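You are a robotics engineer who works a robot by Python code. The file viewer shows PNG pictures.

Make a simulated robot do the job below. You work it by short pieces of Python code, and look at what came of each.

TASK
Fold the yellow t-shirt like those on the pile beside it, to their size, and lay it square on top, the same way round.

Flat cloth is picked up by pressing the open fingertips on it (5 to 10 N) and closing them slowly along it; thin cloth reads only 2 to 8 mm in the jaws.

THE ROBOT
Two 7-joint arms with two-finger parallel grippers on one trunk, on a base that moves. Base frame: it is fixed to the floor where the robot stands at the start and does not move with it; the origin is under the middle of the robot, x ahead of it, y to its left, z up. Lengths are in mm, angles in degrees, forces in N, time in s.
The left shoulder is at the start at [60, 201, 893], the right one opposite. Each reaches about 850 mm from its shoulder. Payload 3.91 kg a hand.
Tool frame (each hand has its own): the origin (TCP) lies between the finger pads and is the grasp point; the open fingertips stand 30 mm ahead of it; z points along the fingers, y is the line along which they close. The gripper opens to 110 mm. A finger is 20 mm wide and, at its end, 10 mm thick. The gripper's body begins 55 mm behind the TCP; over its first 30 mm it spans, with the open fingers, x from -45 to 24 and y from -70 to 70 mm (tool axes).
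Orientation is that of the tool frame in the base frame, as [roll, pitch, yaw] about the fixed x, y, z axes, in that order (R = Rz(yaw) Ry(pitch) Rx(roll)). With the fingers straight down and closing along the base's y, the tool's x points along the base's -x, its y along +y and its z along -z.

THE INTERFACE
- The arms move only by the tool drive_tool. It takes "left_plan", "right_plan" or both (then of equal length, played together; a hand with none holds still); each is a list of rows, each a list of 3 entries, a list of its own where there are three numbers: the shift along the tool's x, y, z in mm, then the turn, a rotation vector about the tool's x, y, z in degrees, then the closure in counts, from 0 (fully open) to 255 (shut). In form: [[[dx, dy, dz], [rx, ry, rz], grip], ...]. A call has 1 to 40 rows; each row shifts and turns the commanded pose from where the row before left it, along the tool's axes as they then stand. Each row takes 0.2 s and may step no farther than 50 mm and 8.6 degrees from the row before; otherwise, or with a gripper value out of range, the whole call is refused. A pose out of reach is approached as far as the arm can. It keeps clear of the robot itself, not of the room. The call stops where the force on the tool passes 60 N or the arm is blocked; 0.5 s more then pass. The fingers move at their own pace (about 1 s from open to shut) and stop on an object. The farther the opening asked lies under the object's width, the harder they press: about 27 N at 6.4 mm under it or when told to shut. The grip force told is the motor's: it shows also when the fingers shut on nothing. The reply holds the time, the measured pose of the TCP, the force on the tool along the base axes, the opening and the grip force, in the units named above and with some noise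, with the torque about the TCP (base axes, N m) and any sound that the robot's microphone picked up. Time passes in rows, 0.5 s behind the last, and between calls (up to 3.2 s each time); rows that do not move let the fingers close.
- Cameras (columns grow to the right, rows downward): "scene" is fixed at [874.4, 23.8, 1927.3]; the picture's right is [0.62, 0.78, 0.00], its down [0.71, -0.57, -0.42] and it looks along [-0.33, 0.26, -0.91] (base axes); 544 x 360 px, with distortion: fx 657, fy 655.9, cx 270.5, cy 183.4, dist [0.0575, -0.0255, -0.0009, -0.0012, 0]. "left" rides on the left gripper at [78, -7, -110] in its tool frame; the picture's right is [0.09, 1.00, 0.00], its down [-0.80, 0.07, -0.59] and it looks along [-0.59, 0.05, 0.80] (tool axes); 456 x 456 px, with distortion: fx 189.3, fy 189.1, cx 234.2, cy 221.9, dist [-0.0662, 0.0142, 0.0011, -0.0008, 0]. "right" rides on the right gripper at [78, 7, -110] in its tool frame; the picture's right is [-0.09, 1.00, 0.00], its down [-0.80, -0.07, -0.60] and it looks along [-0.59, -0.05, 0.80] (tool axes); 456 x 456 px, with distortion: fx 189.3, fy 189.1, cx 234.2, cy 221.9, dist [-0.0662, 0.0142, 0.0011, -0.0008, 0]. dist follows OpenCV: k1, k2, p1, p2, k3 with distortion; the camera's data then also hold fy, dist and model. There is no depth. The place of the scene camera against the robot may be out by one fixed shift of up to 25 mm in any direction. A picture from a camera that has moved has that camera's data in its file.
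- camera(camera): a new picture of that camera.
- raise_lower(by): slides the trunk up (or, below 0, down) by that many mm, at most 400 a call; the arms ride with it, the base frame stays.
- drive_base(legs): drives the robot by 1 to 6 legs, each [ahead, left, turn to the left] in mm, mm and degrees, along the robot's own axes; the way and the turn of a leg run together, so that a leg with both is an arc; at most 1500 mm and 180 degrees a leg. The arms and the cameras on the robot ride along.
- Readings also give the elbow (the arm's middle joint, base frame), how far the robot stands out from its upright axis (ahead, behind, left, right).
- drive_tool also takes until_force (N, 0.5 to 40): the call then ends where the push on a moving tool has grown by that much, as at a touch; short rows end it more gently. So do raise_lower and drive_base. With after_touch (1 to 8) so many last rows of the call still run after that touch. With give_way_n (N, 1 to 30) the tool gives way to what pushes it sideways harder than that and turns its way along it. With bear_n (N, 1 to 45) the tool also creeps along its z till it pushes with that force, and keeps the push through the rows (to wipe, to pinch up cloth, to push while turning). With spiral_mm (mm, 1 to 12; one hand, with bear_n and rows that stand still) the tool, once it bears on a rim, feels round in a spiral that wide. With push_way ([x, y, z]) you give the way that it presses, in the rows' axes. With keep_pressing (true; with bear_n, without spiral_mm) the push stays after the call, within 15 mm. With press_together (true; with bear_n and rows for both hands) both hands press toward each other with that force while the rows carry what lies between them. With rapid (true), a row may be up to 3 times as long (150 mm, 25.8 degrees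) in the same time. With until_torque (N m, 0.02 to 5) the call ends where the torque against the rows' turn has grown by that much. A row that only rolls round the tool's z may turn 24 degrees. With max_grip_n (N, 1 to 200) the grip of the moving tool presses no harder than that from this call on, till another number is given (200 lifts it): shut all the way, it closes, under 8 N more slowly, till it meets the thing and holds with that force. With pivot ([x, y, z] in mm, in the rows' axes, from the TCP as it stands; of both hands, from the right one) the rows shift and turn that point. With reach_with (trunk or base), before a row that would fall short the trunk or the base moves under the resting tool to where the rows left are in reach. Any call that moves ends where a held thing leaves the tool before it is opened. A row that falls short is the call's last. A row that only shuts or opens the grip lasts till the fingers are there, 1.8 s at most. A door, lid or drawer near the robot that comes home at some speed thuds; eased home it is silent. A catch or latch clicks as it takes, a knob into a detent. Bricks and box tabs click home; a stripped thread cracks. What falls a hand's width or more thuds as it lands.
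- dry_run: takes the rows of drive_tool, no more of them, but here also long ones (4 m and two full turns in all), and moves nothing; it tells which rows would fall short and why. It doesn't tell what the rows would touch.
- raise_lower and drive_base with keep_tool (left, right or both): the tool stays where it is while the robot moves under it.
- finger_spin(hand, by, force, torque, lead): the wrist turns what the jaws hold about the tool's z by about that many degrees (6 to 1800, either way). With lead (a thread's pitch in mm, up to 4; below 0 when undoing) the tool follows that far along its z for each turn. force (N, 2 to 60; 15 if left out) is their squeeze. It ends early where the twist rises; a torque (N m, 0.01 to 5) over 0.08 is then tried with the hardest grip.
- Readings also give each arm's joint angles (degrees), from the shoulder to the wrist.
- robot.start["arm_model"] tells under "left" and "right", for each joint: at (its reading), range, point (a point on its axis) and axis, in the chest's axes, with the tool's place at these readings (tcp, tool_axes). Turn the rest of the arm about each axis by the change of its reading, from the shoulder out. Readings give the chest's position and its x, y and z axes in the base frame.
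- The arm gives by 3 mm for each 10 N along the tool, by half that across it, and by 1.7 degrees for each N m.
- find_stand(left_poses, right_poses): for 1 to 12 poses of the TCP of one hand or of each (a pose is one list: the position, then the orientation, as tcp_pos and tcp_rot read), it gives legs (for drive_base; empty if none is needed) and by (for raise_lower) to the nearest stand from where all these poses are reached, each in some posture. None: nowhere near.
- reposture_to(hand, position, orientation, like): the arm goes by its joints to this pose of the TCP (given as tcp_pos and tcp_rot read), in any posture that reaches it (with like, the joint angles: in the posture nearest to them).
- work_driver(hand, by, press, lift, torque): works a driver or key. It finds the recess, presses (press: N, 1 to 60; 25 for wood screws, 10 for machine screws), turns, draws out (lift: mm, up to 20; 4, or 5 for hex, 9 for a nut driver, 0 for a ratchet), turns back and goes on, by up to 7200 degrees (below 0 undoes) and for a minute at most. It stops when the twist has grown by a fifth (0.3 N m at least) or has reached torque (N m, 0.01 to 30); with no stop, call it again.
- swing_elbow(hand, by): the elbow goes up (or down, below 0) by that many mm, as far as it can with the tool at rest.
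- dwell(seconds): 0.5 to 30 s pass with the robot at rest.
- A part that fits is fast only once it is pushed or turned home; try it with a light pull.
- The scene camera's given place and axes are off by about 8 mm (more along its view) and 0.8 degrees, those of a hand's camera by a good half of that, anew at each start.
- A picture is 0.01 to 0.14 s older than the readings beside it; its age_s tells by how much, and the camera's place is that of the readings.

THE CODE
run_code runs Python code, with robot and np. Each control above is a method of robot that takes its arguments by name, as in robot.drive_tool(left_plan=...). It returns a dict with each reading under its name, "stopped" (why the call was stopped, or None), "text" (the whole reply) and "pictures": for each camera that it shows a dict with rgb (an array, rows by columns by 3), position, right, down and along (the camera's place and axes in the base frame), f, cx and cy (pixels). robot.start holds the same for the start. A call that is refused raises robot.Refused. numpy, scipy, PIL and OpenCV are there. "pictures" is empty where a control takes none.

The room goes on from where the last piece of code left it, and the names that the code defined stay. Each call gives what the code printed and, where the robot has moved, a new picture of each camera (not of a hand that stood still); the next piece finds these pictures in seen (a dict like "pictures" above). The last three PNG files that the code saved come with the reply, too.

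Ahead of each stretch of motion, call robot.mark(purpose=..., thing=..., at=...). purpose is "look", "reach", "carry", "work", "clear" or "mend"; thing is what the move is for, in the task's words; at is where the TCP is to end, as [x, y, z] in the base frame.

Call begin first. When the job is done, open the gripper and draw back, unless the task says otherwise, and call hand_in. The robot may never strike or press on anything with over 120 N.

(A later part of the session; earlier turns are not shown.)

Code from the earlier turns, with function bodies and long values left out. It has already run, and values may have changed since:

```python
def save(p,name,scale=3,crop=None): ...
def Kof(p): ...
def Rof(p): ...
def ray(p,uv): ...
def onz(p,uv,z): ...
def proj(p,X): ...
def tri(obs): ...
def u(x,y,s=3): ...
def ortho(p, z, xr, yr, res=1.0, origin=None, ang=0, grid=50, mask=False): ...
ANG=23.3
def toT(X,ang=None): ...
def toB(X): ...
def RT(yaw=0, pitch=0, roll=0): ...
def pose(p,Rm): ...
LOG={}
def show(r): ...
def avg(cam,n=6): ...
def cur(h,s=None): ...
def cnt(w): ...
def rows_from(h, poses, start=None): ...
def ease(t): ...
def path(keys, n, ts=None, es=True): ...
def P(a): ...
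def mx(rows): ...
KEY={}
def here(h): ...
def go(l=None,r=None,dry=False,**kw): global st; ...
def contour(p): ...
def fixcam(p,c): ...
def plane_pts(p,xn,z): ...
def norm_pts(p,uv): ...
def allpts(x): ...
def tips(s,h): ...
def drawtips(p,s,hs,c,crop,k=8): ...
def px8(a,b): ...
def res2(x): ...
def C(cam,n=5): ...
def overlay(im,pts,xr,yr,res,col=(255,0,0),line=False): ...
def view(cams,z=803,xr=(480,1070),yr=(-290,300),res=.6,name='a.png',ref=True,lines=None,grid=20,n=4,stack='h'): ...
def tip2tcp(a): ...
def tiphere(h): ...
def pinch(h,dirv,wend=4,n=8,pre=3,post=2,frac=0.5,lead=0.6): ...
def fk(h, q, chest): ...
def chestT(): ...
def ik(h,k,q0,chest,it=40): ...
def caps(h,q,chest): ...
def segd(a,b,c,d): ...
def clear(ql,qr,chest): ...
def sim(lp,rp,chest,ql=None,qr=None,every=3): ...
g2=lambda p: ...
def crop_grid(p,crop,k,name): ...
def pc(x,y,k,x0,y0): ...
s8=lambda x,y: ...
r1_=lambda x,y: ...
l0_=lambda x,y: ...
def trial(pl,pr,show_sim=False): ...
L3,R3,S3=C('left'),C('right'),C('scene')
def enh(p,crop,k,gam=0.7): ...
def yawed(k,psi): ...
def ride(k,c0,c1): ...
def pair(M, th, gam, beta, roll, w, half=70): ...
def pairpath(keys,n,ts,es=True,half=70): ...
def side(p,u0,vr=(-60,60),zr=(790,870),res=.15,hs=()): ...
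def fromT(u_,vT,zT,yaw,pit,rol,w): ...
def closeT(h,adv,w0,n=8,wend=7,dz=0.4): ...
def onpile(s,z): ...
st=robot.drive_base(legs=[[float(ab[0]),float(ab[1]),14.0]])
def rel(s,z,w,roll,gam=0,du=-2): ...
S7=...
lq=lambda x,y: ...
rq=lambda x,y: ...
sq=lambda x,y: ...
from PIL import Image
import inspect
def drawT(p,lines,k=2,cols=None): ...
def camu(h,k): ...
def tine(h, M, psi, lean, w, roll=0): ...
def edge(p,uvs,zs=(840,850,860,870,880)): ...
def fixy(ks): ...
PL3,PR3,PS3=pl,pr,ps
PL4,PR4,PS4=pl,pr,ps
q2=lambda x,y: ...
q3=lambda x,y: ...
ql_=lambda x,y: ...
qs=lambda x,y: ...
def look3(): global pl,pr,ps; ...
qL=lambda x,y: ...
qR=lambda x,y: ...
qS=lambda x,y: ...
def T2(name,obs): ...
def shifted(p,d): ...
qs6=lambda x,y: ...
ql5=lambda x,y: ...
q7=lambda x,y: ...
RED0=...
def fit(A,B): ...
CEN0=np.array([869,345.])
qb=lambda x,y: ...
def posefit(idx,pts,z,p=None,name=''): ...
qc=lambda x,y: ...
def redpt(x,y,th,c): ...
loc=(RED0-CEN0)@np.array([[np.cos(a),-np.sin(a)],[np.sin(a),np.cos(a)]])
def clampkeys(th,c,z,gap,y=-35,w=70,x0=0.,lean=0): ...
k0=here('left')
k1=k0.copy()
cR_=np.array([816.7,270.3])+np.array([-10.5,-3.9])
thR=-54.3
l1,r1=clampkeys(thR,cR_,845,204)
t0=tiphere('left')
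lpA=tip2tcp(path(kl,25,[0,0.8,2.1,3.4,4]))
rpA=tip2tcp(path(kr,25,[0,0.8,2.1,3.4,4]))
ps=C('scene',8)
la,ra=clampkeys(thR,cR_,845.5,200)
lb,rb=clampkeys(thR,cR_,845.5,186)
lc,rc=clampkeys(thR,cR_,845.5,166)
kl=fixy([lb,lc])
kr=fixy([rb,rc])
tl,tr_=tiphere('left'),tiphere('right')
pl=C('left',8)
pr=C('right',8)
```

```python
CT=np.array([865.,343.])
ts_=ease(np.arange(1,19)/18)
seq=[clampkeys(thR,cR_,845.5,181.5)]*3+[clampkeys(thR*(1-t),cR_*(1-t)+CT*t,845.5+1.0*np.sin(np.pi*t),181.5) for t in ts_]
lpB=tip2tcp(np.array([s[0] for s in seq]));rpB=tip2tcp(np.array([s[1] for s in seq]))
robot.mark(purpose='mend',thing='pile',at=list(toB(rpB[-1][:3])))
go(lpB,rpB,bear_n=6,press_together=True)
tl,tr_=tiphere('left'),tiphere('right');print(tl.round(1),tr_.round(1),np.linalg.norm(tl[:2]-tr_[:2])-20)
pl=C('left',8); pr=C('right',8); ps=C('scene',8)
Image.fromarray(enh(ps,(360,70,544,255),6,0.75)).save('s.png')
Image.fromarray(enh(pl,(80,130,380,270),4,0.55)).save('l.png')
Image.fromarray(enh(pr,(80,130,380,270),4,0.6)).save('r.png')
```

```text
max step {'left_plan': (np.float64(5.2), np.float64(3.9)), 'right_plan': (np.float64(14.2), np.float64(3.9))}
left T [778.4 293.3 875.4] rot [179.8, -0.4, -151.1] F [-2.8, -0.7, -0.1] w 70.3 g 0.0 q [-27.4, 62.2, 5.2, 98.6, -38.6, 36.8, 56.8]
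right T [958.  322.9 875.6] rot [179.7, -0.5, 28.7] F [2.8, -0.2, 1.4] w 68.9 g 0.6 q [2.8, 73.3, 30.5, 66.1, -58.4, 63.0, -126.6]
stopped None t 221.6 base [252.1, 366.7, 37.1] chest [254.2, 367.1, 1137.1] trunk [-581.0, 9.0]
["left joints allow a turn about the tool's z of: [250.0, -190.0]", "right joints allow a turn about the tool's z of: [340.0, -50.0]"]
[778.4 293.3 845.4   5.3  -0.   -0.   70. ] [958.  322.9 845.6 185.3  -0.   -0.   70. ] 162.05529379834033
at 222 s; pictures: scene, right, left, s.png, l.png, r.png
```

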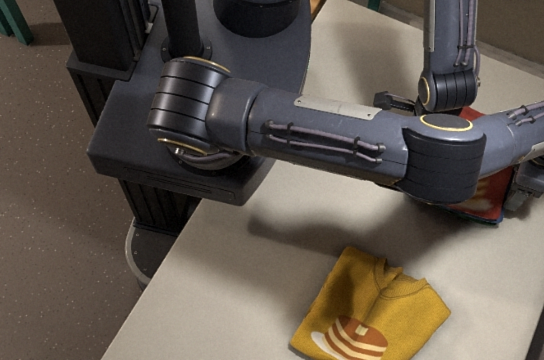

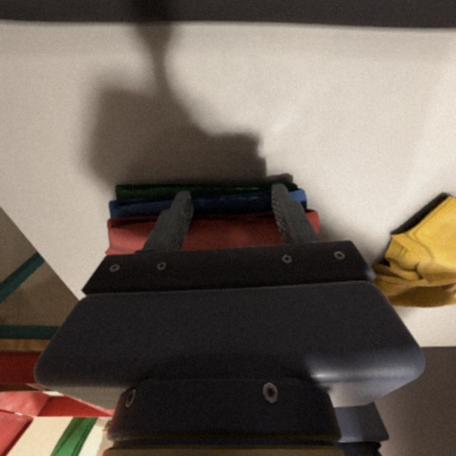

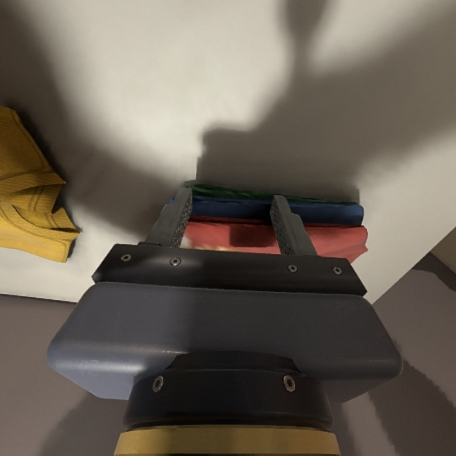

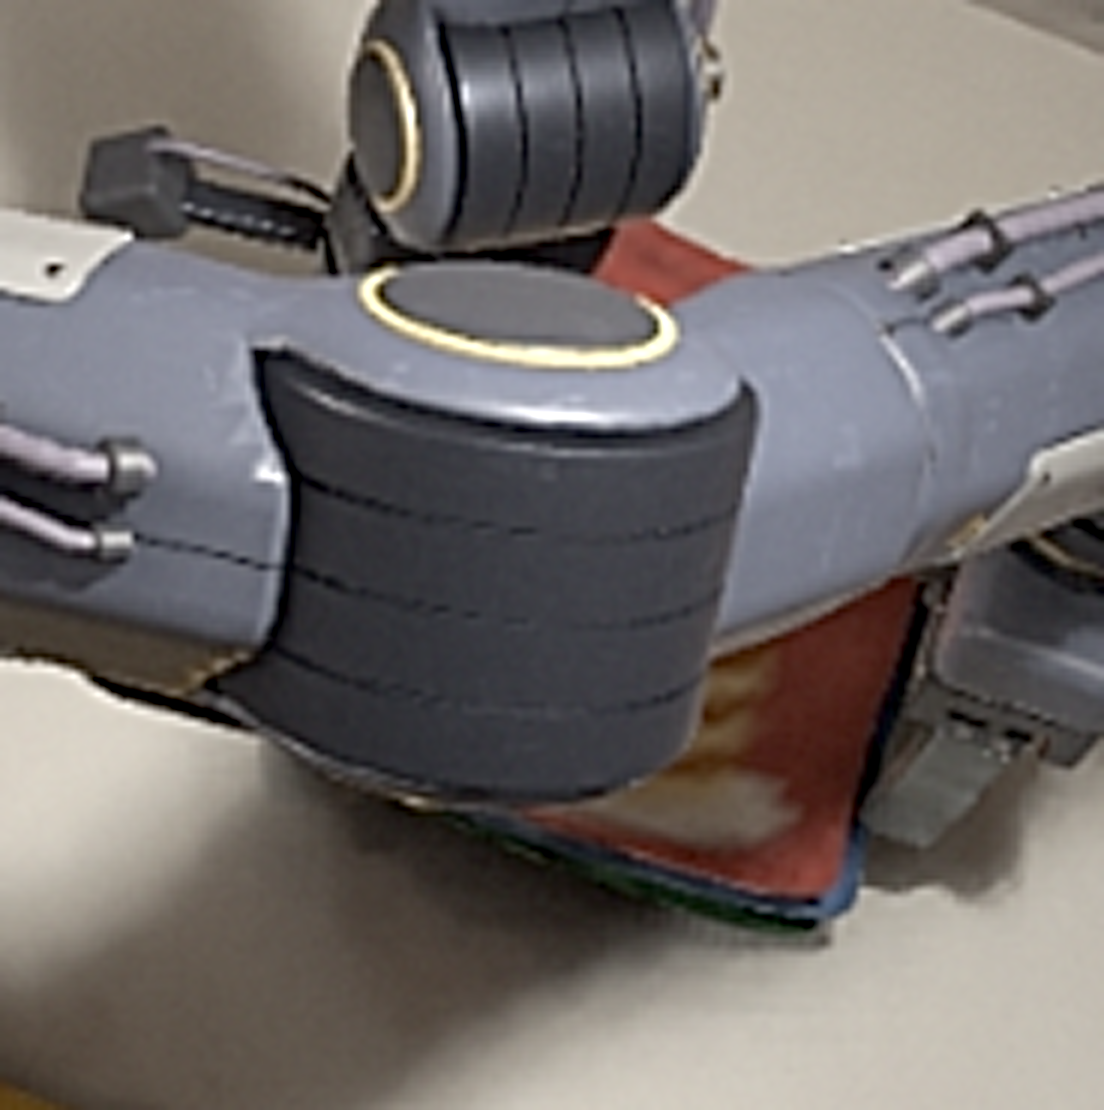

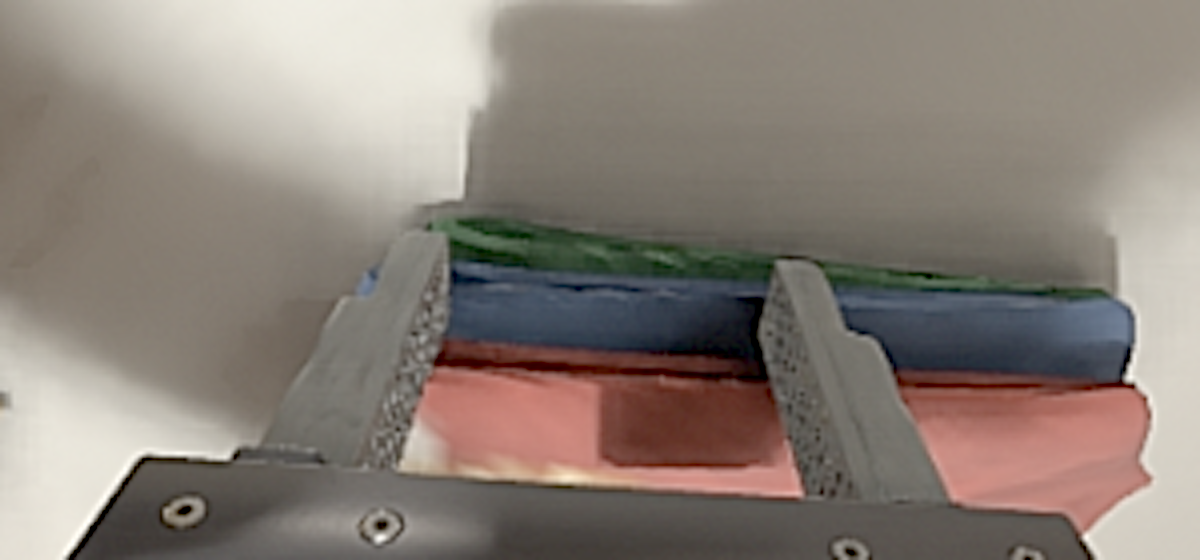

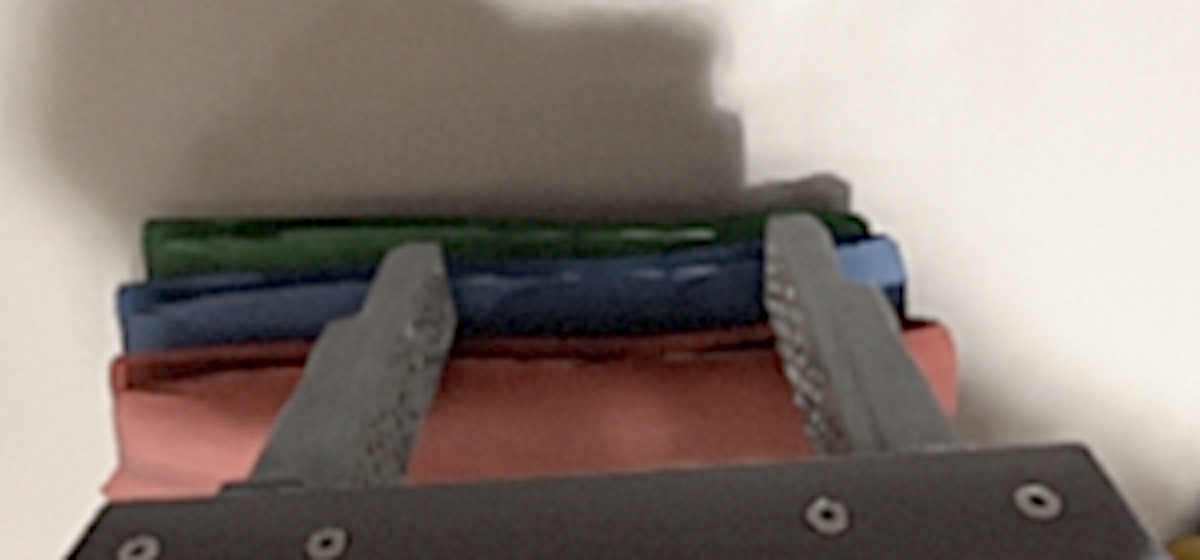

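```python
q4=lambda x,y:pc(x,y,4,80,130); qd=lambda x,y:pc(x,y,6,360,70)
def pts(lst,z): return np.array([toT(onz(p,q,z))[:2] for p,q in lst])
def pf2(idx,B,name):
    th,Rm,tt,e=fit(RED0[idx],B);c=Rm@CEN0+tt;print(name,B.round().tolist(),'turn %.1f'%th,'off',(c-CEN0).round(1),e);return th,c
pf2([2,5,6,6,3],np.vstack([pts([(pl,q4(1140,388)),(pr,q4(115,358)),(pr,q4(945,325))],846),pts([(ps,qd(828,895)),(ps,qd(655,220))],852)]),'red')
pf2([2,5,6,6],np.vstack([pts([(pl,q4(1125,300)),(pr,q4(120,287)),(pr,q4(895,240))],827),pts([(ps,qd(848,905))],832)]),'blue')
pf2([2,5,6],pts([(pl,q4(1105,292)),(pr,q4(148,222)),(pr,q4(860,215))],807),'green')
print('first: red',pts([(PL4,ql_(1005,378)),(PR3,q3(180,175)),(PR3,q3(1200,275))],846).round().tolist())
print('first: blue',pts([(PL4,ql_(950,298)),(PR3,q3(1168,230))],827).round().tolist())
print('first: green',pts([(PL4,ql_(962,290)),(PR3,q3(250,82)),(PR3,q3(1108,188))],807).round().tolist())
```

```text
red [[781.0, 429.0], [936.0, 438.0], [947.0, 244.0], [950.0, 247.0], [825.0, 440.0]] turn -4.4 off [-4.5 -8.9] [ 7.7 14.6  6.3  5.7 18.5]
blue [[767.0, 427.0], [945.0, 444.0], [959.0, 253.0], [959.0, 258.0]] turn -0.1 off [-4.2 -3.3] [2.1 2.4 1.9 3.4]
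green [[774.0, 438.0], [953.0, 444.0], [956.0, 255.0]] turn -3.3 off [-1.4  1.4] [1.8 2.4 2.1]
first: red [[779.0, 438.0], [955.0, 448.0], [963.0, 250.0]]
first: blue [[774.0, 428.0], [964.0, 249.0]]
first: green [[783.0, 439.0], [961.0, 447.0], [965.0, 254.0]]
at 222 s; pictures: none, as the robot has not moved
```

```python
def onplane(p,uv,P_,n_):
    o,d=ray(p,uv);o=toT(o);d=toT(d);t=np.dot(np.array(P_)-o,n_)/np.dot(d,n_);return o+t*d
nx=np.array([np.cos(np.radians(5.3)),np.sin(np.radians(5.3)),0])
for uv in [q4(450,343),q4(750,358),q4(450,366),q4(750,378),q4(1120,376)]: print('near',onplane(pl,uv,tl[:3]+10*nx,nx).round())
for uv in [q4(460,340),q4(770,325),q4(460,362),q4(770,348),q4(120,356),q4(940,323)]: print('far',onplane(pr,uv,tr_[:3]-10*nx,nx).round())
T2('red far fold',[(ps,qd(828,893)),(pr,q4(945,330))])
T2('blue far fold',[(ps,qd(850,900)),(pr,q4(897,243))])
T2('red near tip',[(ps,qd(655,220)),(pl,q4(1152,480))])
Image.fromarray(enh(pl,(150,170,310,250),9,0.55)).save('l.png')
```

```text
near [791. 260. 857.]
near [785. 326. 854.]
near [791. 262. 865.]
near [786. 325. 861.]
near [777. 418. 849.]
far [945. 354. 851.]
far [951. 287. 854.]
far [945. 352. 860.]
far [951. 288. 863.]
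far [938. 436. 847.]
far [955. 252. 858.]
red far fold [949. 247. 852.] [0.0, 0.0]
blue far fold [960. 256. 835.] [2.1, 2.1]
red near tip [823. 464. 829.] [6.2, 6.2]
at 222 s; pictures: l.png
```

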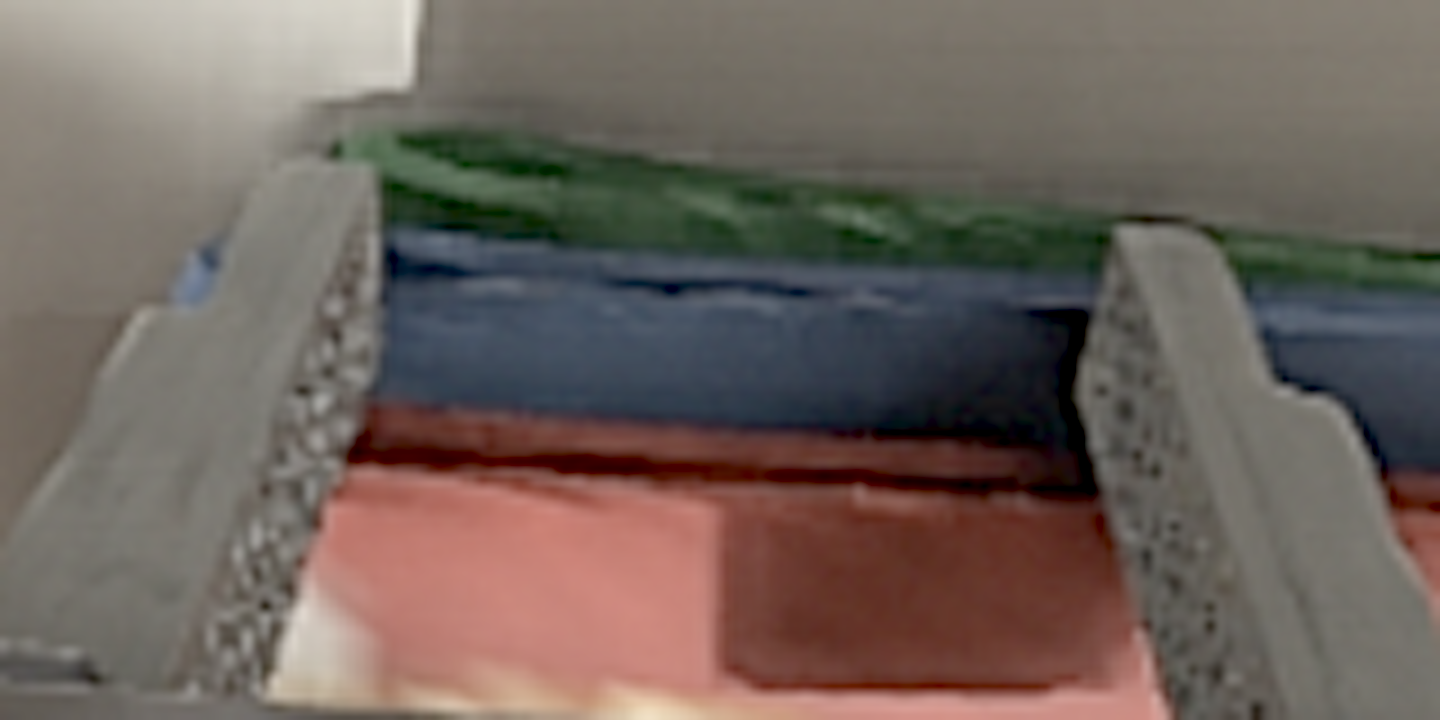

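```python
ay=np.array([-np.sin(np.radians(5.3)),np.cos(np.radians(5.3)),0])
def sh(k,d,**kw):
    k=np.array(k,float);k[:3]+=d
    for a,v in kw.items(): k[dict(yaw=3,pitch=4,roll=5,w=6)[a]]=v
    return k
l0,r0=tiphere('left'),tiphere('right')
kl=[l0,sh(l0,9*ay+1*nx),sh(l0,9*ay-8*nx),sh(l0,9*ay-18*nx+[0,0,20]),sh(l0,-20*ay-10*nx+[0,0,95])]
kr=[r0,sh(r0,9*ay+1*nx),sh(r0,9*ay+10*nx,pitch=2),sh(r0,9*ay+18*nx+[0,0,20],pitch=6),sh(r0,-50*ay-5*nx+[0,0,95],pitch=3)]
lp=tip2tcp(path(kl,15,[0,4,7,10,15],es=False));rp=tip2tcp(path(kr,15,[0,4,7,10,15],es=False))
print(np.array([camu('right',k) for k in rp]).round()[:,0])
sim(lp,rp,chestT(),every=4)
robot.mark(purpose='mend',thing='pile',at=list(toB(rp[-1][:3])))
go(lp,rp)
pl=C('left',8); pr=C('right',8); ps=C('scene',8)
Image.fromarray(enh(ps,(360,70,544,255),6,0.75)).save('s.png')
Image.fromarray(enh(pl,(80,120,380,290),4,0.55)).save('l.png')
Image.fromarray(enh(pr,(80,120,380,290),4,0.6)).save('r.png')
```

```text
[1036. 1036. 1036. 1037. 1037. 1039. 1041. 1040. 1039. 1038. 1038. 1036.
 1034. 1031. 1029.]
0 err 0 0 (36, 'wrist', 'fore') [-27  62   5  99 -39  36  56] [   2   74   31   65  -58   64 -127]
4 err 0 0 (37, 'wrist', 'fore') [-26  62   5 100 -39  35  56] [   2   75   31   63  -58   64 -127]
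8 err 0 0 (45, 'wrist', 'fore') [-28  59   5 103 -39  35  58] [   1   73   29   65  -61   61 -124]
12 err 0 0 (43, 'wrist', 'fore') [-29  54   8 103 -36  42  56] [   3   65   31   71  -59   63 -125]
14 err 0 0 (39, 'wrist', 'wrist') [-30  51  11  99 -33  48  55] [   7   59   34   76  -55   67 -128]
max step {'left_plan': (np.float64(21.6), np.float64(0.5)), 'right_plan': (np.float64(27.8), np.float64(1.7))}
left T [771.1 272.2 970. ] rot [-180.0, 0.2, -151.6] F [-0.9, -0.5, 0.2] w 70.3 g 0.1 q [-30.8, 50.8, 9.9, 99.2, -32.4, 48.0, 54.8]
right T [955.8 272.2 969.7] rot [179.9, -2.8, 28.7] F [-0.1, 0.1, 0.0] w 68.6 g 0.0 q [6.7, 57.9, 32.8, 76.5, -54.6, 66.0, -128.6]
stopped None t 225.0 base [252.1, 366.7, 37.1] chest [254.1, 366.8, 1137.1] trunk [-581.0, 9.0]
["left joints allow a turn about the tool's z of: [250.0, -190.0]", "right joints allow a turn about the tool's z of: [350.0, -50.0]"]
at 225 s; pictures: scene, right, left, s.png, l.png, r.png
```

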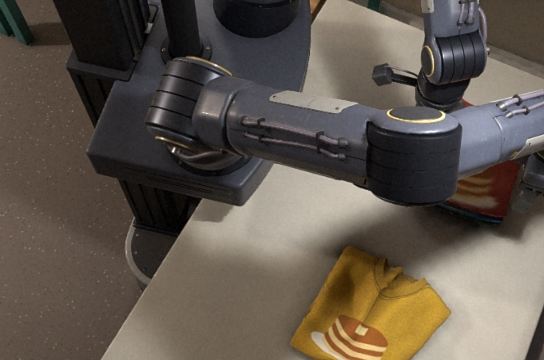

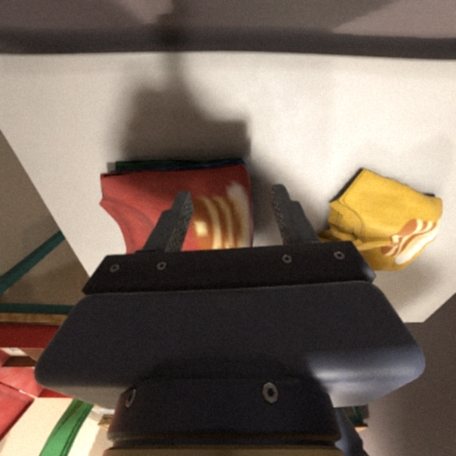

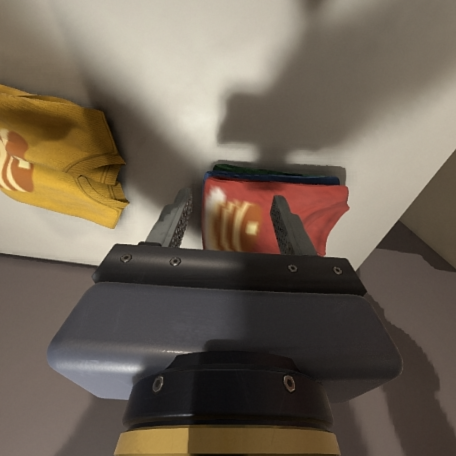

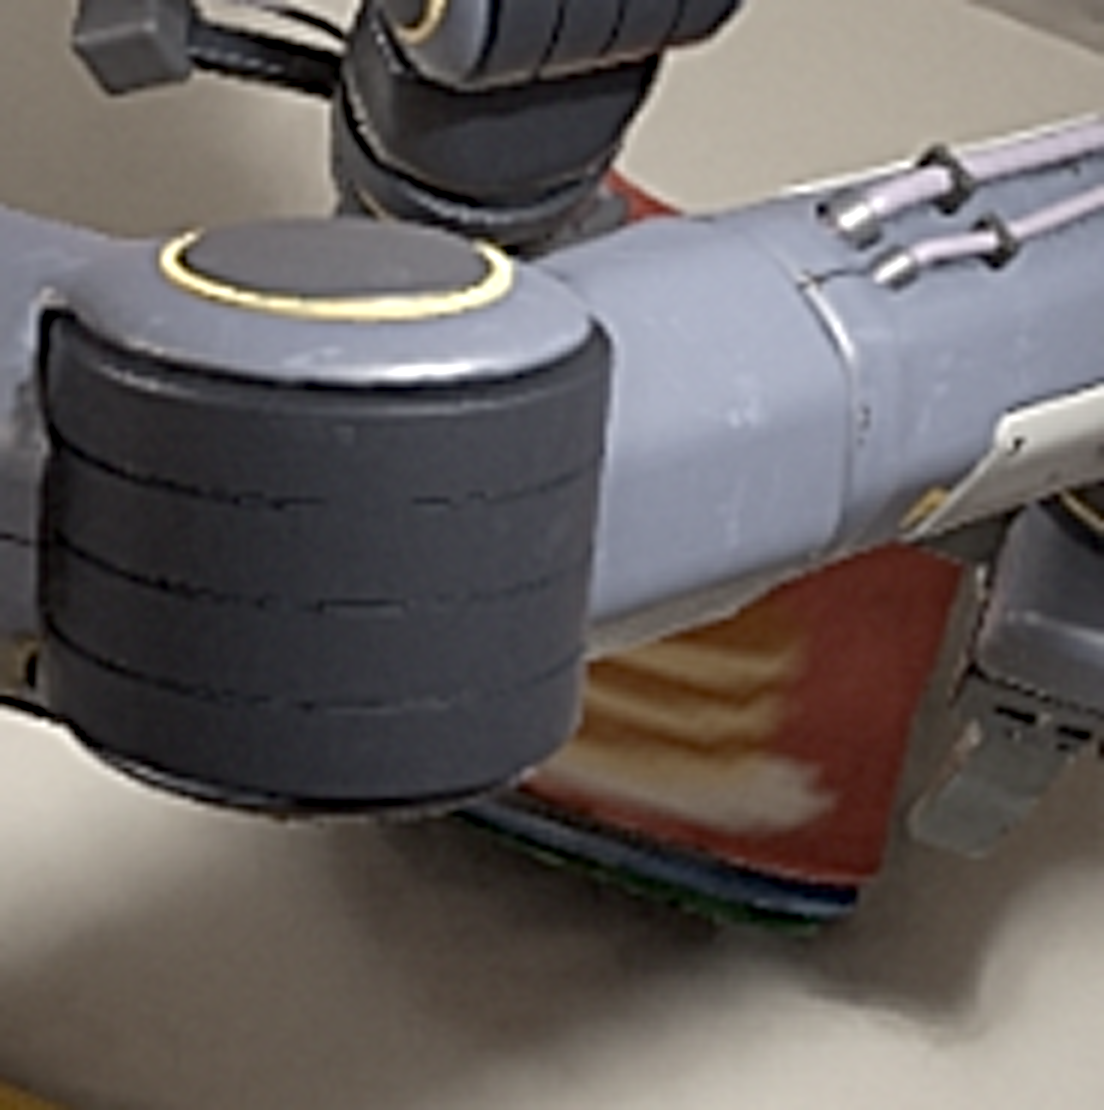

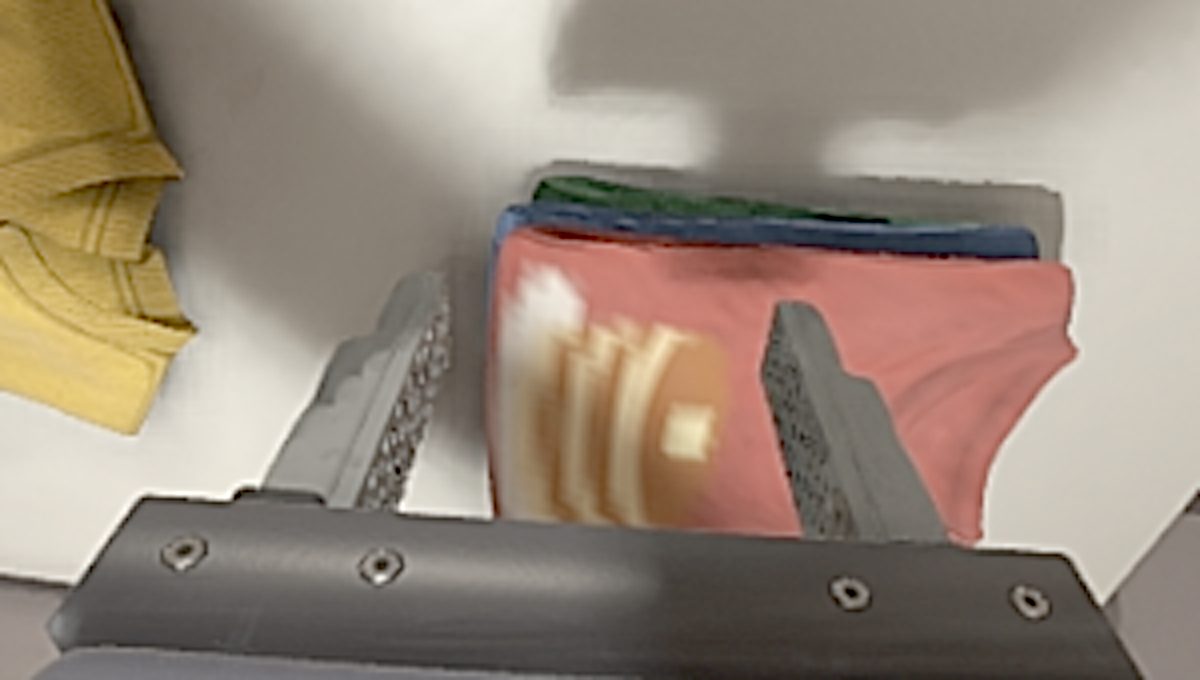

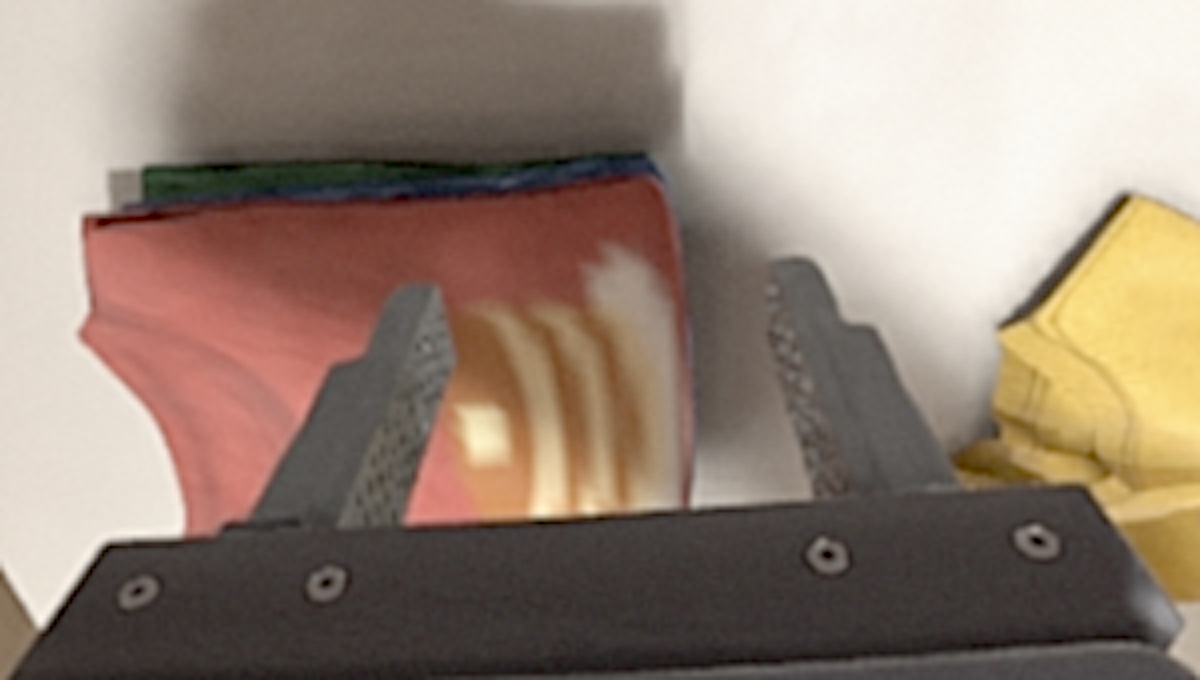

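```python
PLc,PRc,PSc=pl,pr,ps
q4=lambda x,y:pc(x,y,4,80,120)
T2('butter',[(pl,q4(690,430)),(pr,q4(483,435))])
T2('far tip',[(pl,q4(978,543)),(pr,q4(80,332))])
thP,cP=pf2([1,2,3,4,5,6],np.vstack([pts([(pl,q4(508,235)),(pl,q4(1068,265)),(pl,q4(1078,352)),(pr,q4(80,332)),(pr,q4(85,217)),(pr,q4(660,180))],851)]),'red')
T2('y far shoulder',[(pl,q4(135,433)),(pr,q4(1130,193))])
T2('y far tip',[(pl,q4(197,332)),(pr,q4(1000,330))])
T2('y near tip',[(pl,q4(182,176)),(ps,(374,257))])
view([pl,pr,ps],z=815,xr=(660,980),yr=(-140,180),res=0.55,name='a.png',ref=False)
```

```text
butter [862. 319. 852.] [0.3, 0.3]
far tip [904. 464. 849.] [0.3, 0.3]
red [[794.0, 241.0], [769.0, 432.0], [801.0, 454.0], [906.0, 462.0], [949.0, 444.0], [960.0, 256.0]] turn -0.1 off [-1.5 -2.2] [2.5 1.5 4.3 1.8 3.4 1.9]
y far shoulder [946.  69. 805.] [0.7, 0.7]
y far tip [884. 105. 803.] [1.0, 1.0]
y near tip [800. 107. 805.] [11.7, 11.7]
at 225 s; pictures: a.png
```

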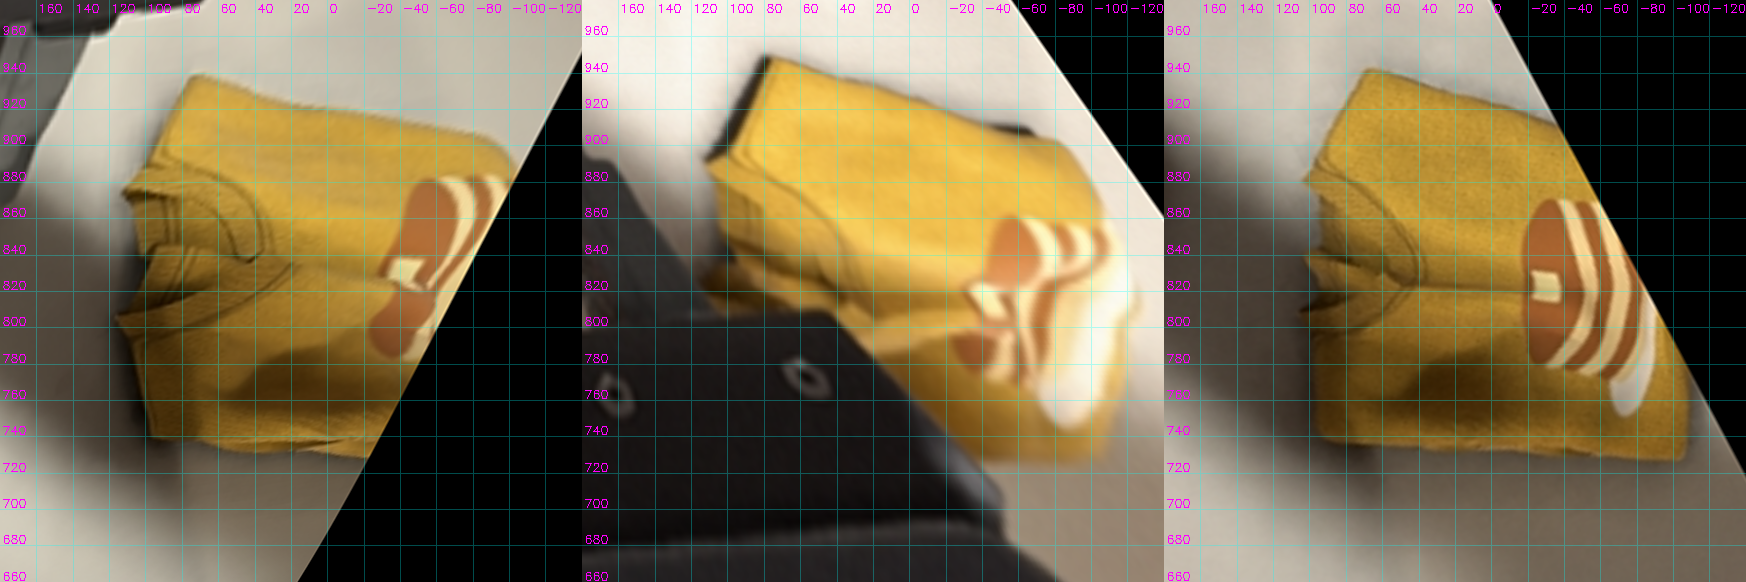

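```python
print(type(LOG),len(LOG))
for s in LOG[:34]:
    try:
        f=lambda h:(toT(s[h+'_tcp_pos']).round().astype(int).tolist(),np.round(s[h+'_tcp_rot']).astype(int).tolist(),round(s[h+'_grip_width'],1),round(s[h+'_contact_force'][2]))
        b=s['robot x, y, heading'];print(s['time_s'],'L',*f('left'),'R',*f('right'),'B',toT([b[0],b[1],0])[:2].round(),round(b[2]-ANG),round(s['chest position'][2]))
    except Exception as e: print('x',e,str(s)[:100]);break
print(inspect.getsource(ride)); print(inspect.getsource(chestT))
save(S3,'s.png',2); 
```

```text
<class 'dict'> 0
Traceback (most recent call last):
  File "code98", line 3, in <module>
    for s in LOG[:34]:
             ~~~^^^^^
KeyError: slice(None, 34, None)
at 225 s; pictures: none, as the robot has not moved
```

```python
np.set_printoptions(suppress=True,linewidth=160)
for nm_ in ['lA','rA','lB','rB','l0_','l1_','r1_','l3','r3','l4','r4','l2','r2','PL','PR']:
    v=globals()[nm_]
    try:
        v=np.array(v,float);print(nm_,v.shape);print(v[[0,len(v)//2,-1]].round(1) if v.ndim==2 else v.round(1))
    except Exception as e: print(nm_,type(v))
ims=[]
for nm_ in ['L3','R3','L4','R4','L5','R5','R6','L7']:
    p=globals()[nm_];print(nm_,toT(p['position']).round());ims.append(np.clip(p['rgb'],0,255).astype(np.uint8))
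Image.fromarray(np.vstack([np.hstack(ims[:4]),np.hstack(ims[4:])])).save('a.png')
Image.fromarray(np.vstack([np.clip(S3['rgb'],0,255).astype(np.uint8),np.clip(S7['rgb'],0,255).astype(np.uint8)])).resize((1088,1440)).save('s.png')
```

```text
lA (6, 7)
[[805.2 251.5 879.    3.6   4.   48.4   0. ]
 [804.8 255.5 884.7   3.6   4.   48.4  24. ]
 [804.7 256.8 886.2   3.6   4.   48.4  28. ]]
rA (6, 7)
[[945.  264.4 879.  183.6 -11.9  47.4   0. ]
 [944.7 268.4 884.7 183.6 -11.9  47.4  24. ]
 [944.5 269.8 886.2 183.6 -11.9  47.4  28. ]]
lB (10, 7)
[[805.7 246.4 886.6   3.6   4.1  48.2  29. ]
 [808.1 220.  916.5   4.2   4.7  38.1  40.3]
 [806.5 236.9 953.2   4.9   6.   22.6  50. ]]
rB (10, 7)
[[945.5 259.4 886.6 183.6 -11.9  47.2  29. ]
 [947.9 233.  916.5 184.3 -11.2  36.9  40.3]
 [946.4 249.9 953.2 185.  -10.   21.2  50. ]]
l0_ <class 'function'>
l1_ (16, 7)
[[ 793.7  192.7  842.3 -180.   -10.9    0.8    3.4]
 [ 838.3   59.   861.5 -180.     3.4   25.1   43. ]
 [ 846.    -0.   822.  -180.     7.    45.    50. ]]
r1_ <class 'function'>
l3 (32, 7)
[[ 847.6  437.1 1094.  -163.2   -1.1   -2.6    0. ]
 [ 790.5  542.5 1099.8  -73.3    2.8   -8.6    0. ]
 [ 784.4  497.4 1082.     5.4   14.9   12.7    0. ]]
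r3 (32, 7)
[[ 713.2  396.6 1094.    17.5   16.1    2.7    0. ]
 [ 831.4  408.1 1099.8  106.8   -2.4    8.6    0. ]
 [ 924.2  510.4 1082.   185.2   -1.1   11.2    0. ]]
l4 (26, 7)
[[ 784.4  497.2 1076.4    5.4   14.8   12.7    0. ]
 [ 796.9  362.7  986.     4.5    8.2   33.2    0. ]
 [ 806.8  255.4  880.     3.6    4.    48.4    0. ]]
r4 (26, 7)
[[ 924.2  510.2 1076.4  185.2   -1.2   11.2    0. ]
 [ 936.7  375.6  986.   184.5   -7.8   32.     0. ]
 [ 946.7  268.4  880.   183.6  -11.9   47.4    0. ]]
l2 (7,)
[775.6 301.2 845.    5.3  -0.   -0.   70. ]
r2 (7,)
[968.8 319.1 845.  185.3  -0.   -0.   70. ]
PL ()
3.0
PR ()
15.0
L3 [ 913. -104.  932.]
R3 [581. -72. 894.]
L4 [858. 158. 995.]
R4 [ 791. -323. 1004.]
L5 [969. 158. 995.]
R5 [ 903. -324. 1003.]
R6 [ 727. -326. 1024.]
L7 [ 709.  171. 1074.]
at 225 s; pictures: a.png, s.png
```

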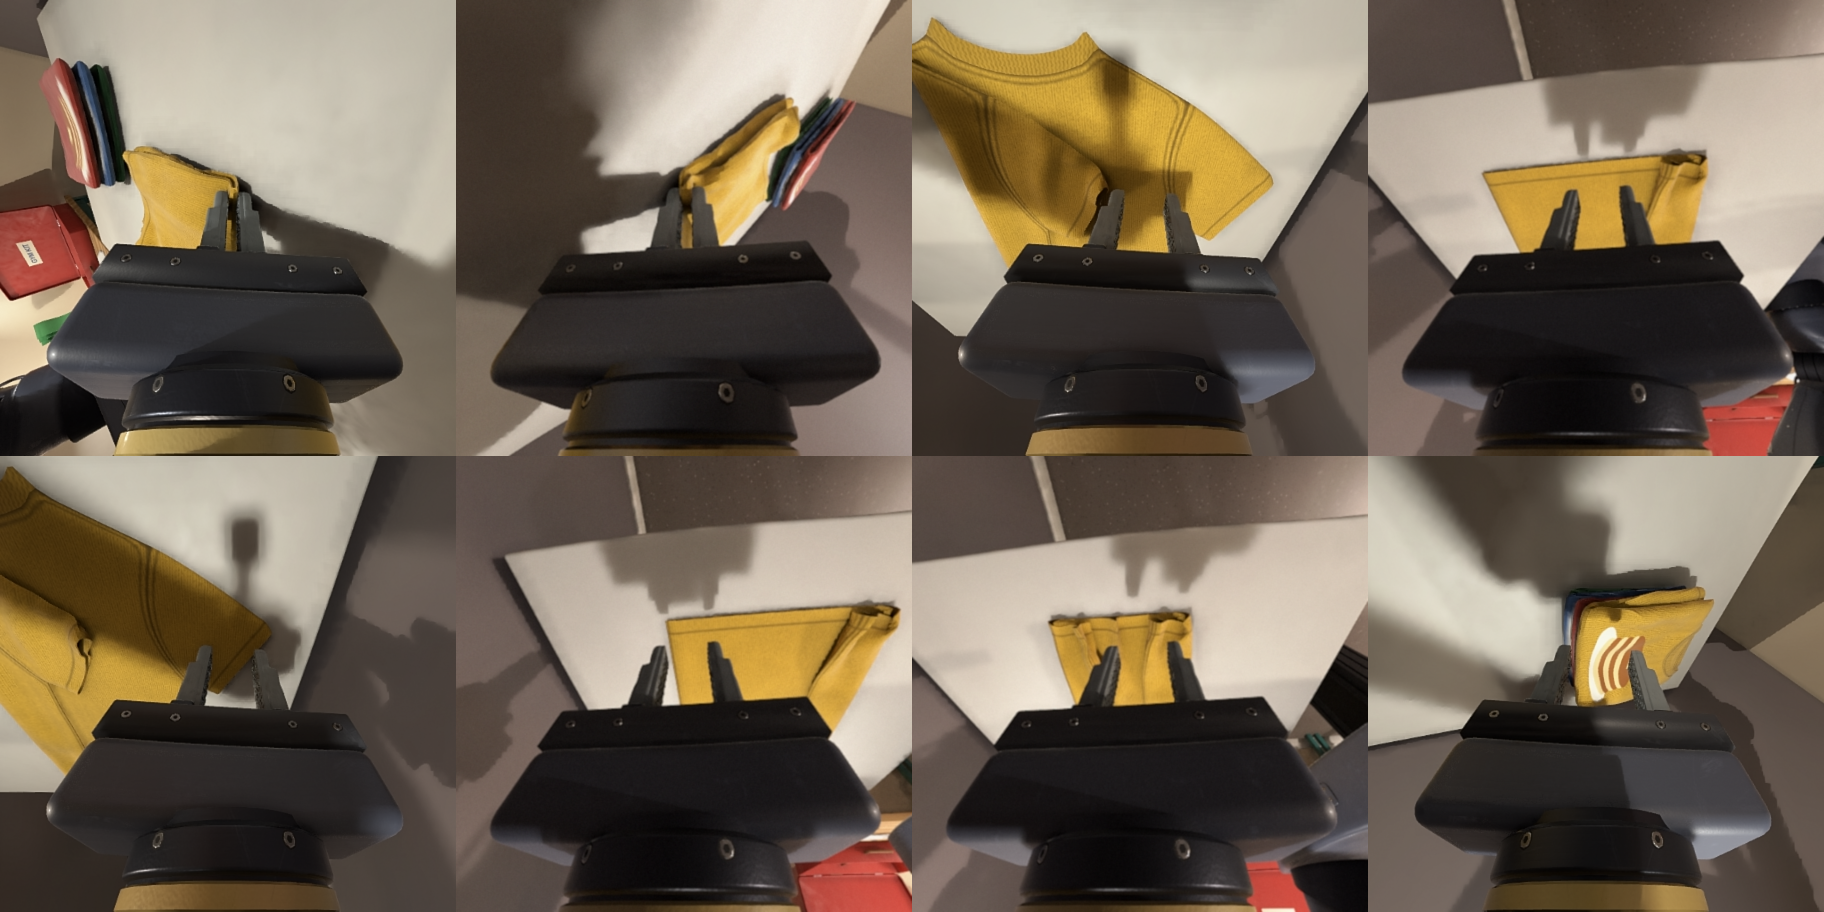

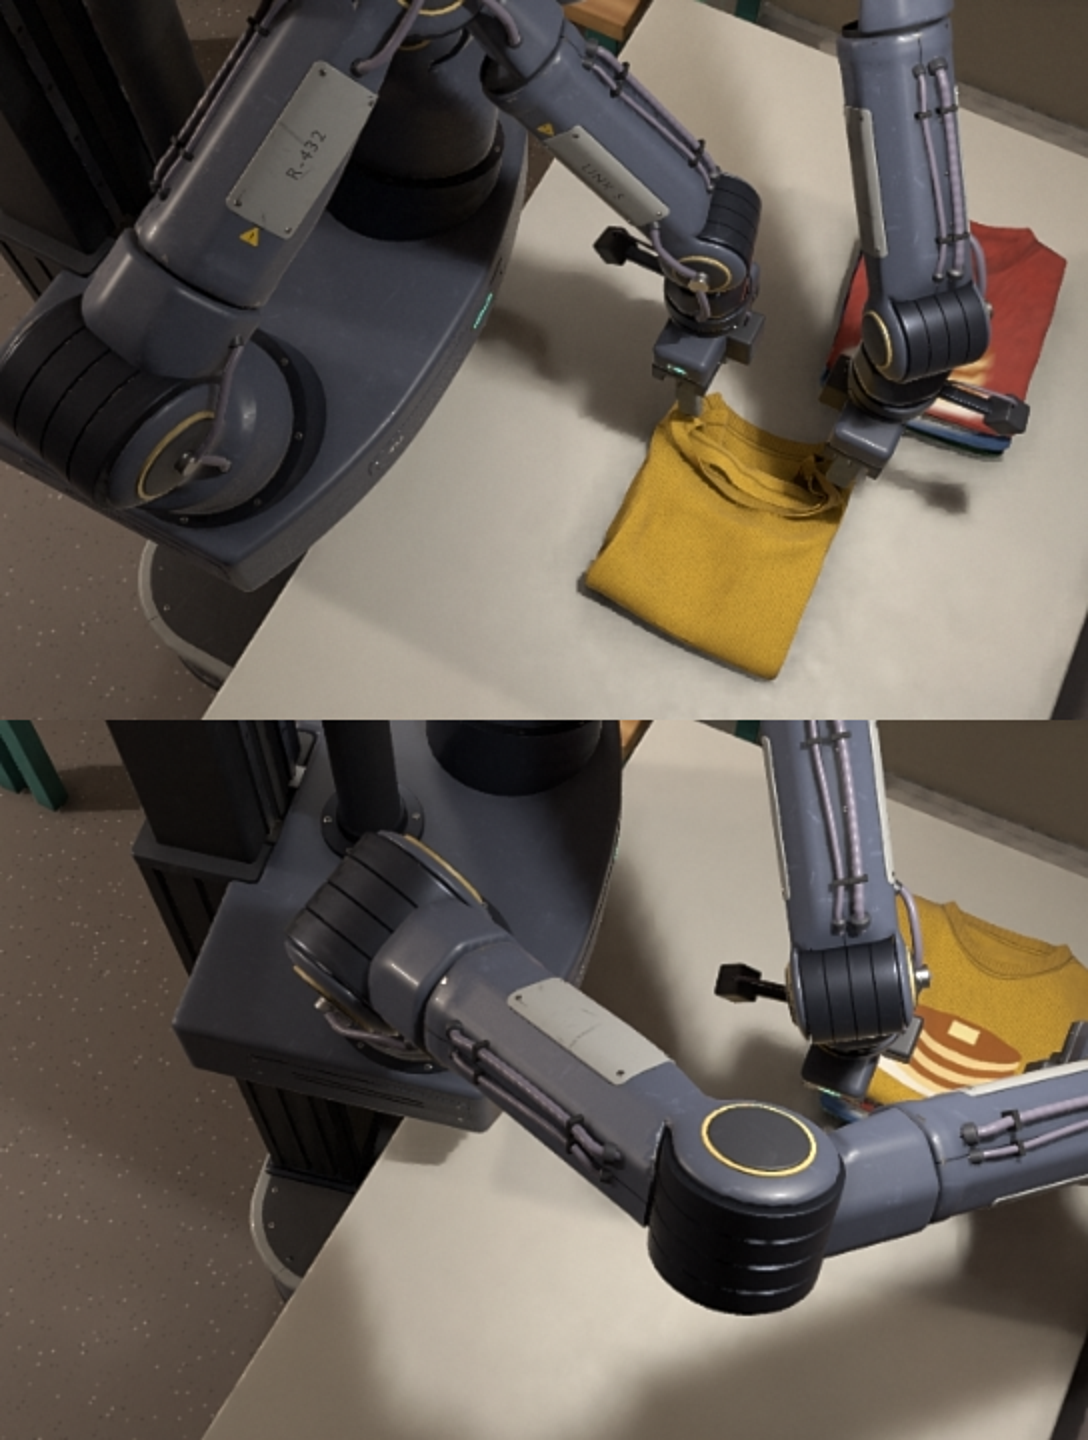

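```python
def legto(u,v,hd):
    b=st['robot x, y, heading'];p=toT([b[0],b[1],0])[:2];h0=b[2]-ANG;t=hd-h0;a=np.radians(-(h0+t/2));d=np.array([u,v])-p
    s=np.sinc(np.radians(t/2)/np.pi)
    return [float((np.cos(a)*d[0]-np.sin(a)*d[1])/s),float((np.sin(a)*d[0]+np.cos(a)*d[1])/s),float(t)]
leg=legto(285,-10,0);print(leg)
c0=chestT();c1=np.array([287,-10,c0[2],0]);print(ride(here('left'),c0,c1).round(),ride(here('right'),c0,c1).round())
robot.mark(purpose='mend',thing='yellow t-shirt',at=list(toB(ride(here('right'),c0,c1)[:3])))
st=robot.drive_base(legs=[leg]);show(st)
c1=chestT();print(c1)
KEY['left']=ride(KEY['left'],c0,c1);KEY['right']=ride(KEY['right'],c0,c1)
print(here('left').round(1),here('right').round(1))
pl=C('left',8); pr=C('right',8); ps=C('scene',8)
save(pl,'l.png',2); save(pr,'r.png',2); save(ps,'s.png',2)
```

```text
[-120.89863493899806, -234.85207247557247, -13.8]
[677. -69. 970.  -8.  -0.  -0.  70.] [ 856. -113.  970.  171.    3.   -1.   70.]
left T [679.  -71.6 970. ] rot [-180.0, 0.2, -165.4] F [-0.6, -0.3, 0.5] w 70.3 g 0.0 q [-30.8, 50.8, 9.9, 99.3, -32.5, 48.0, 54.9]
right T [ 858.7 -116.   970.2] rot [180.0, -2.7, 14.8] F [0.0, 0.1, 0.2] w 68.6 g 0.0 q [6.8, 57.9, 32.9, 76.4, -54.4, 66.0, -128.8]
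stopped None t 227.2 base [270.6, 103.2, 23.5] chest [270.8, 103.1, 1137.1] trunk [-581.0, 9.0]
[ 289.49602138  -12.42190018 1137.1           0.2       ]
[679.  -71.6 970.   -8.3  -0.   -0.   70. ] [ 858.7 -116.   970.2  171.7    2.9   -0.7   70. ]
at 227 s; pictures: scene, right, left, l.png, r.png, s.png
```

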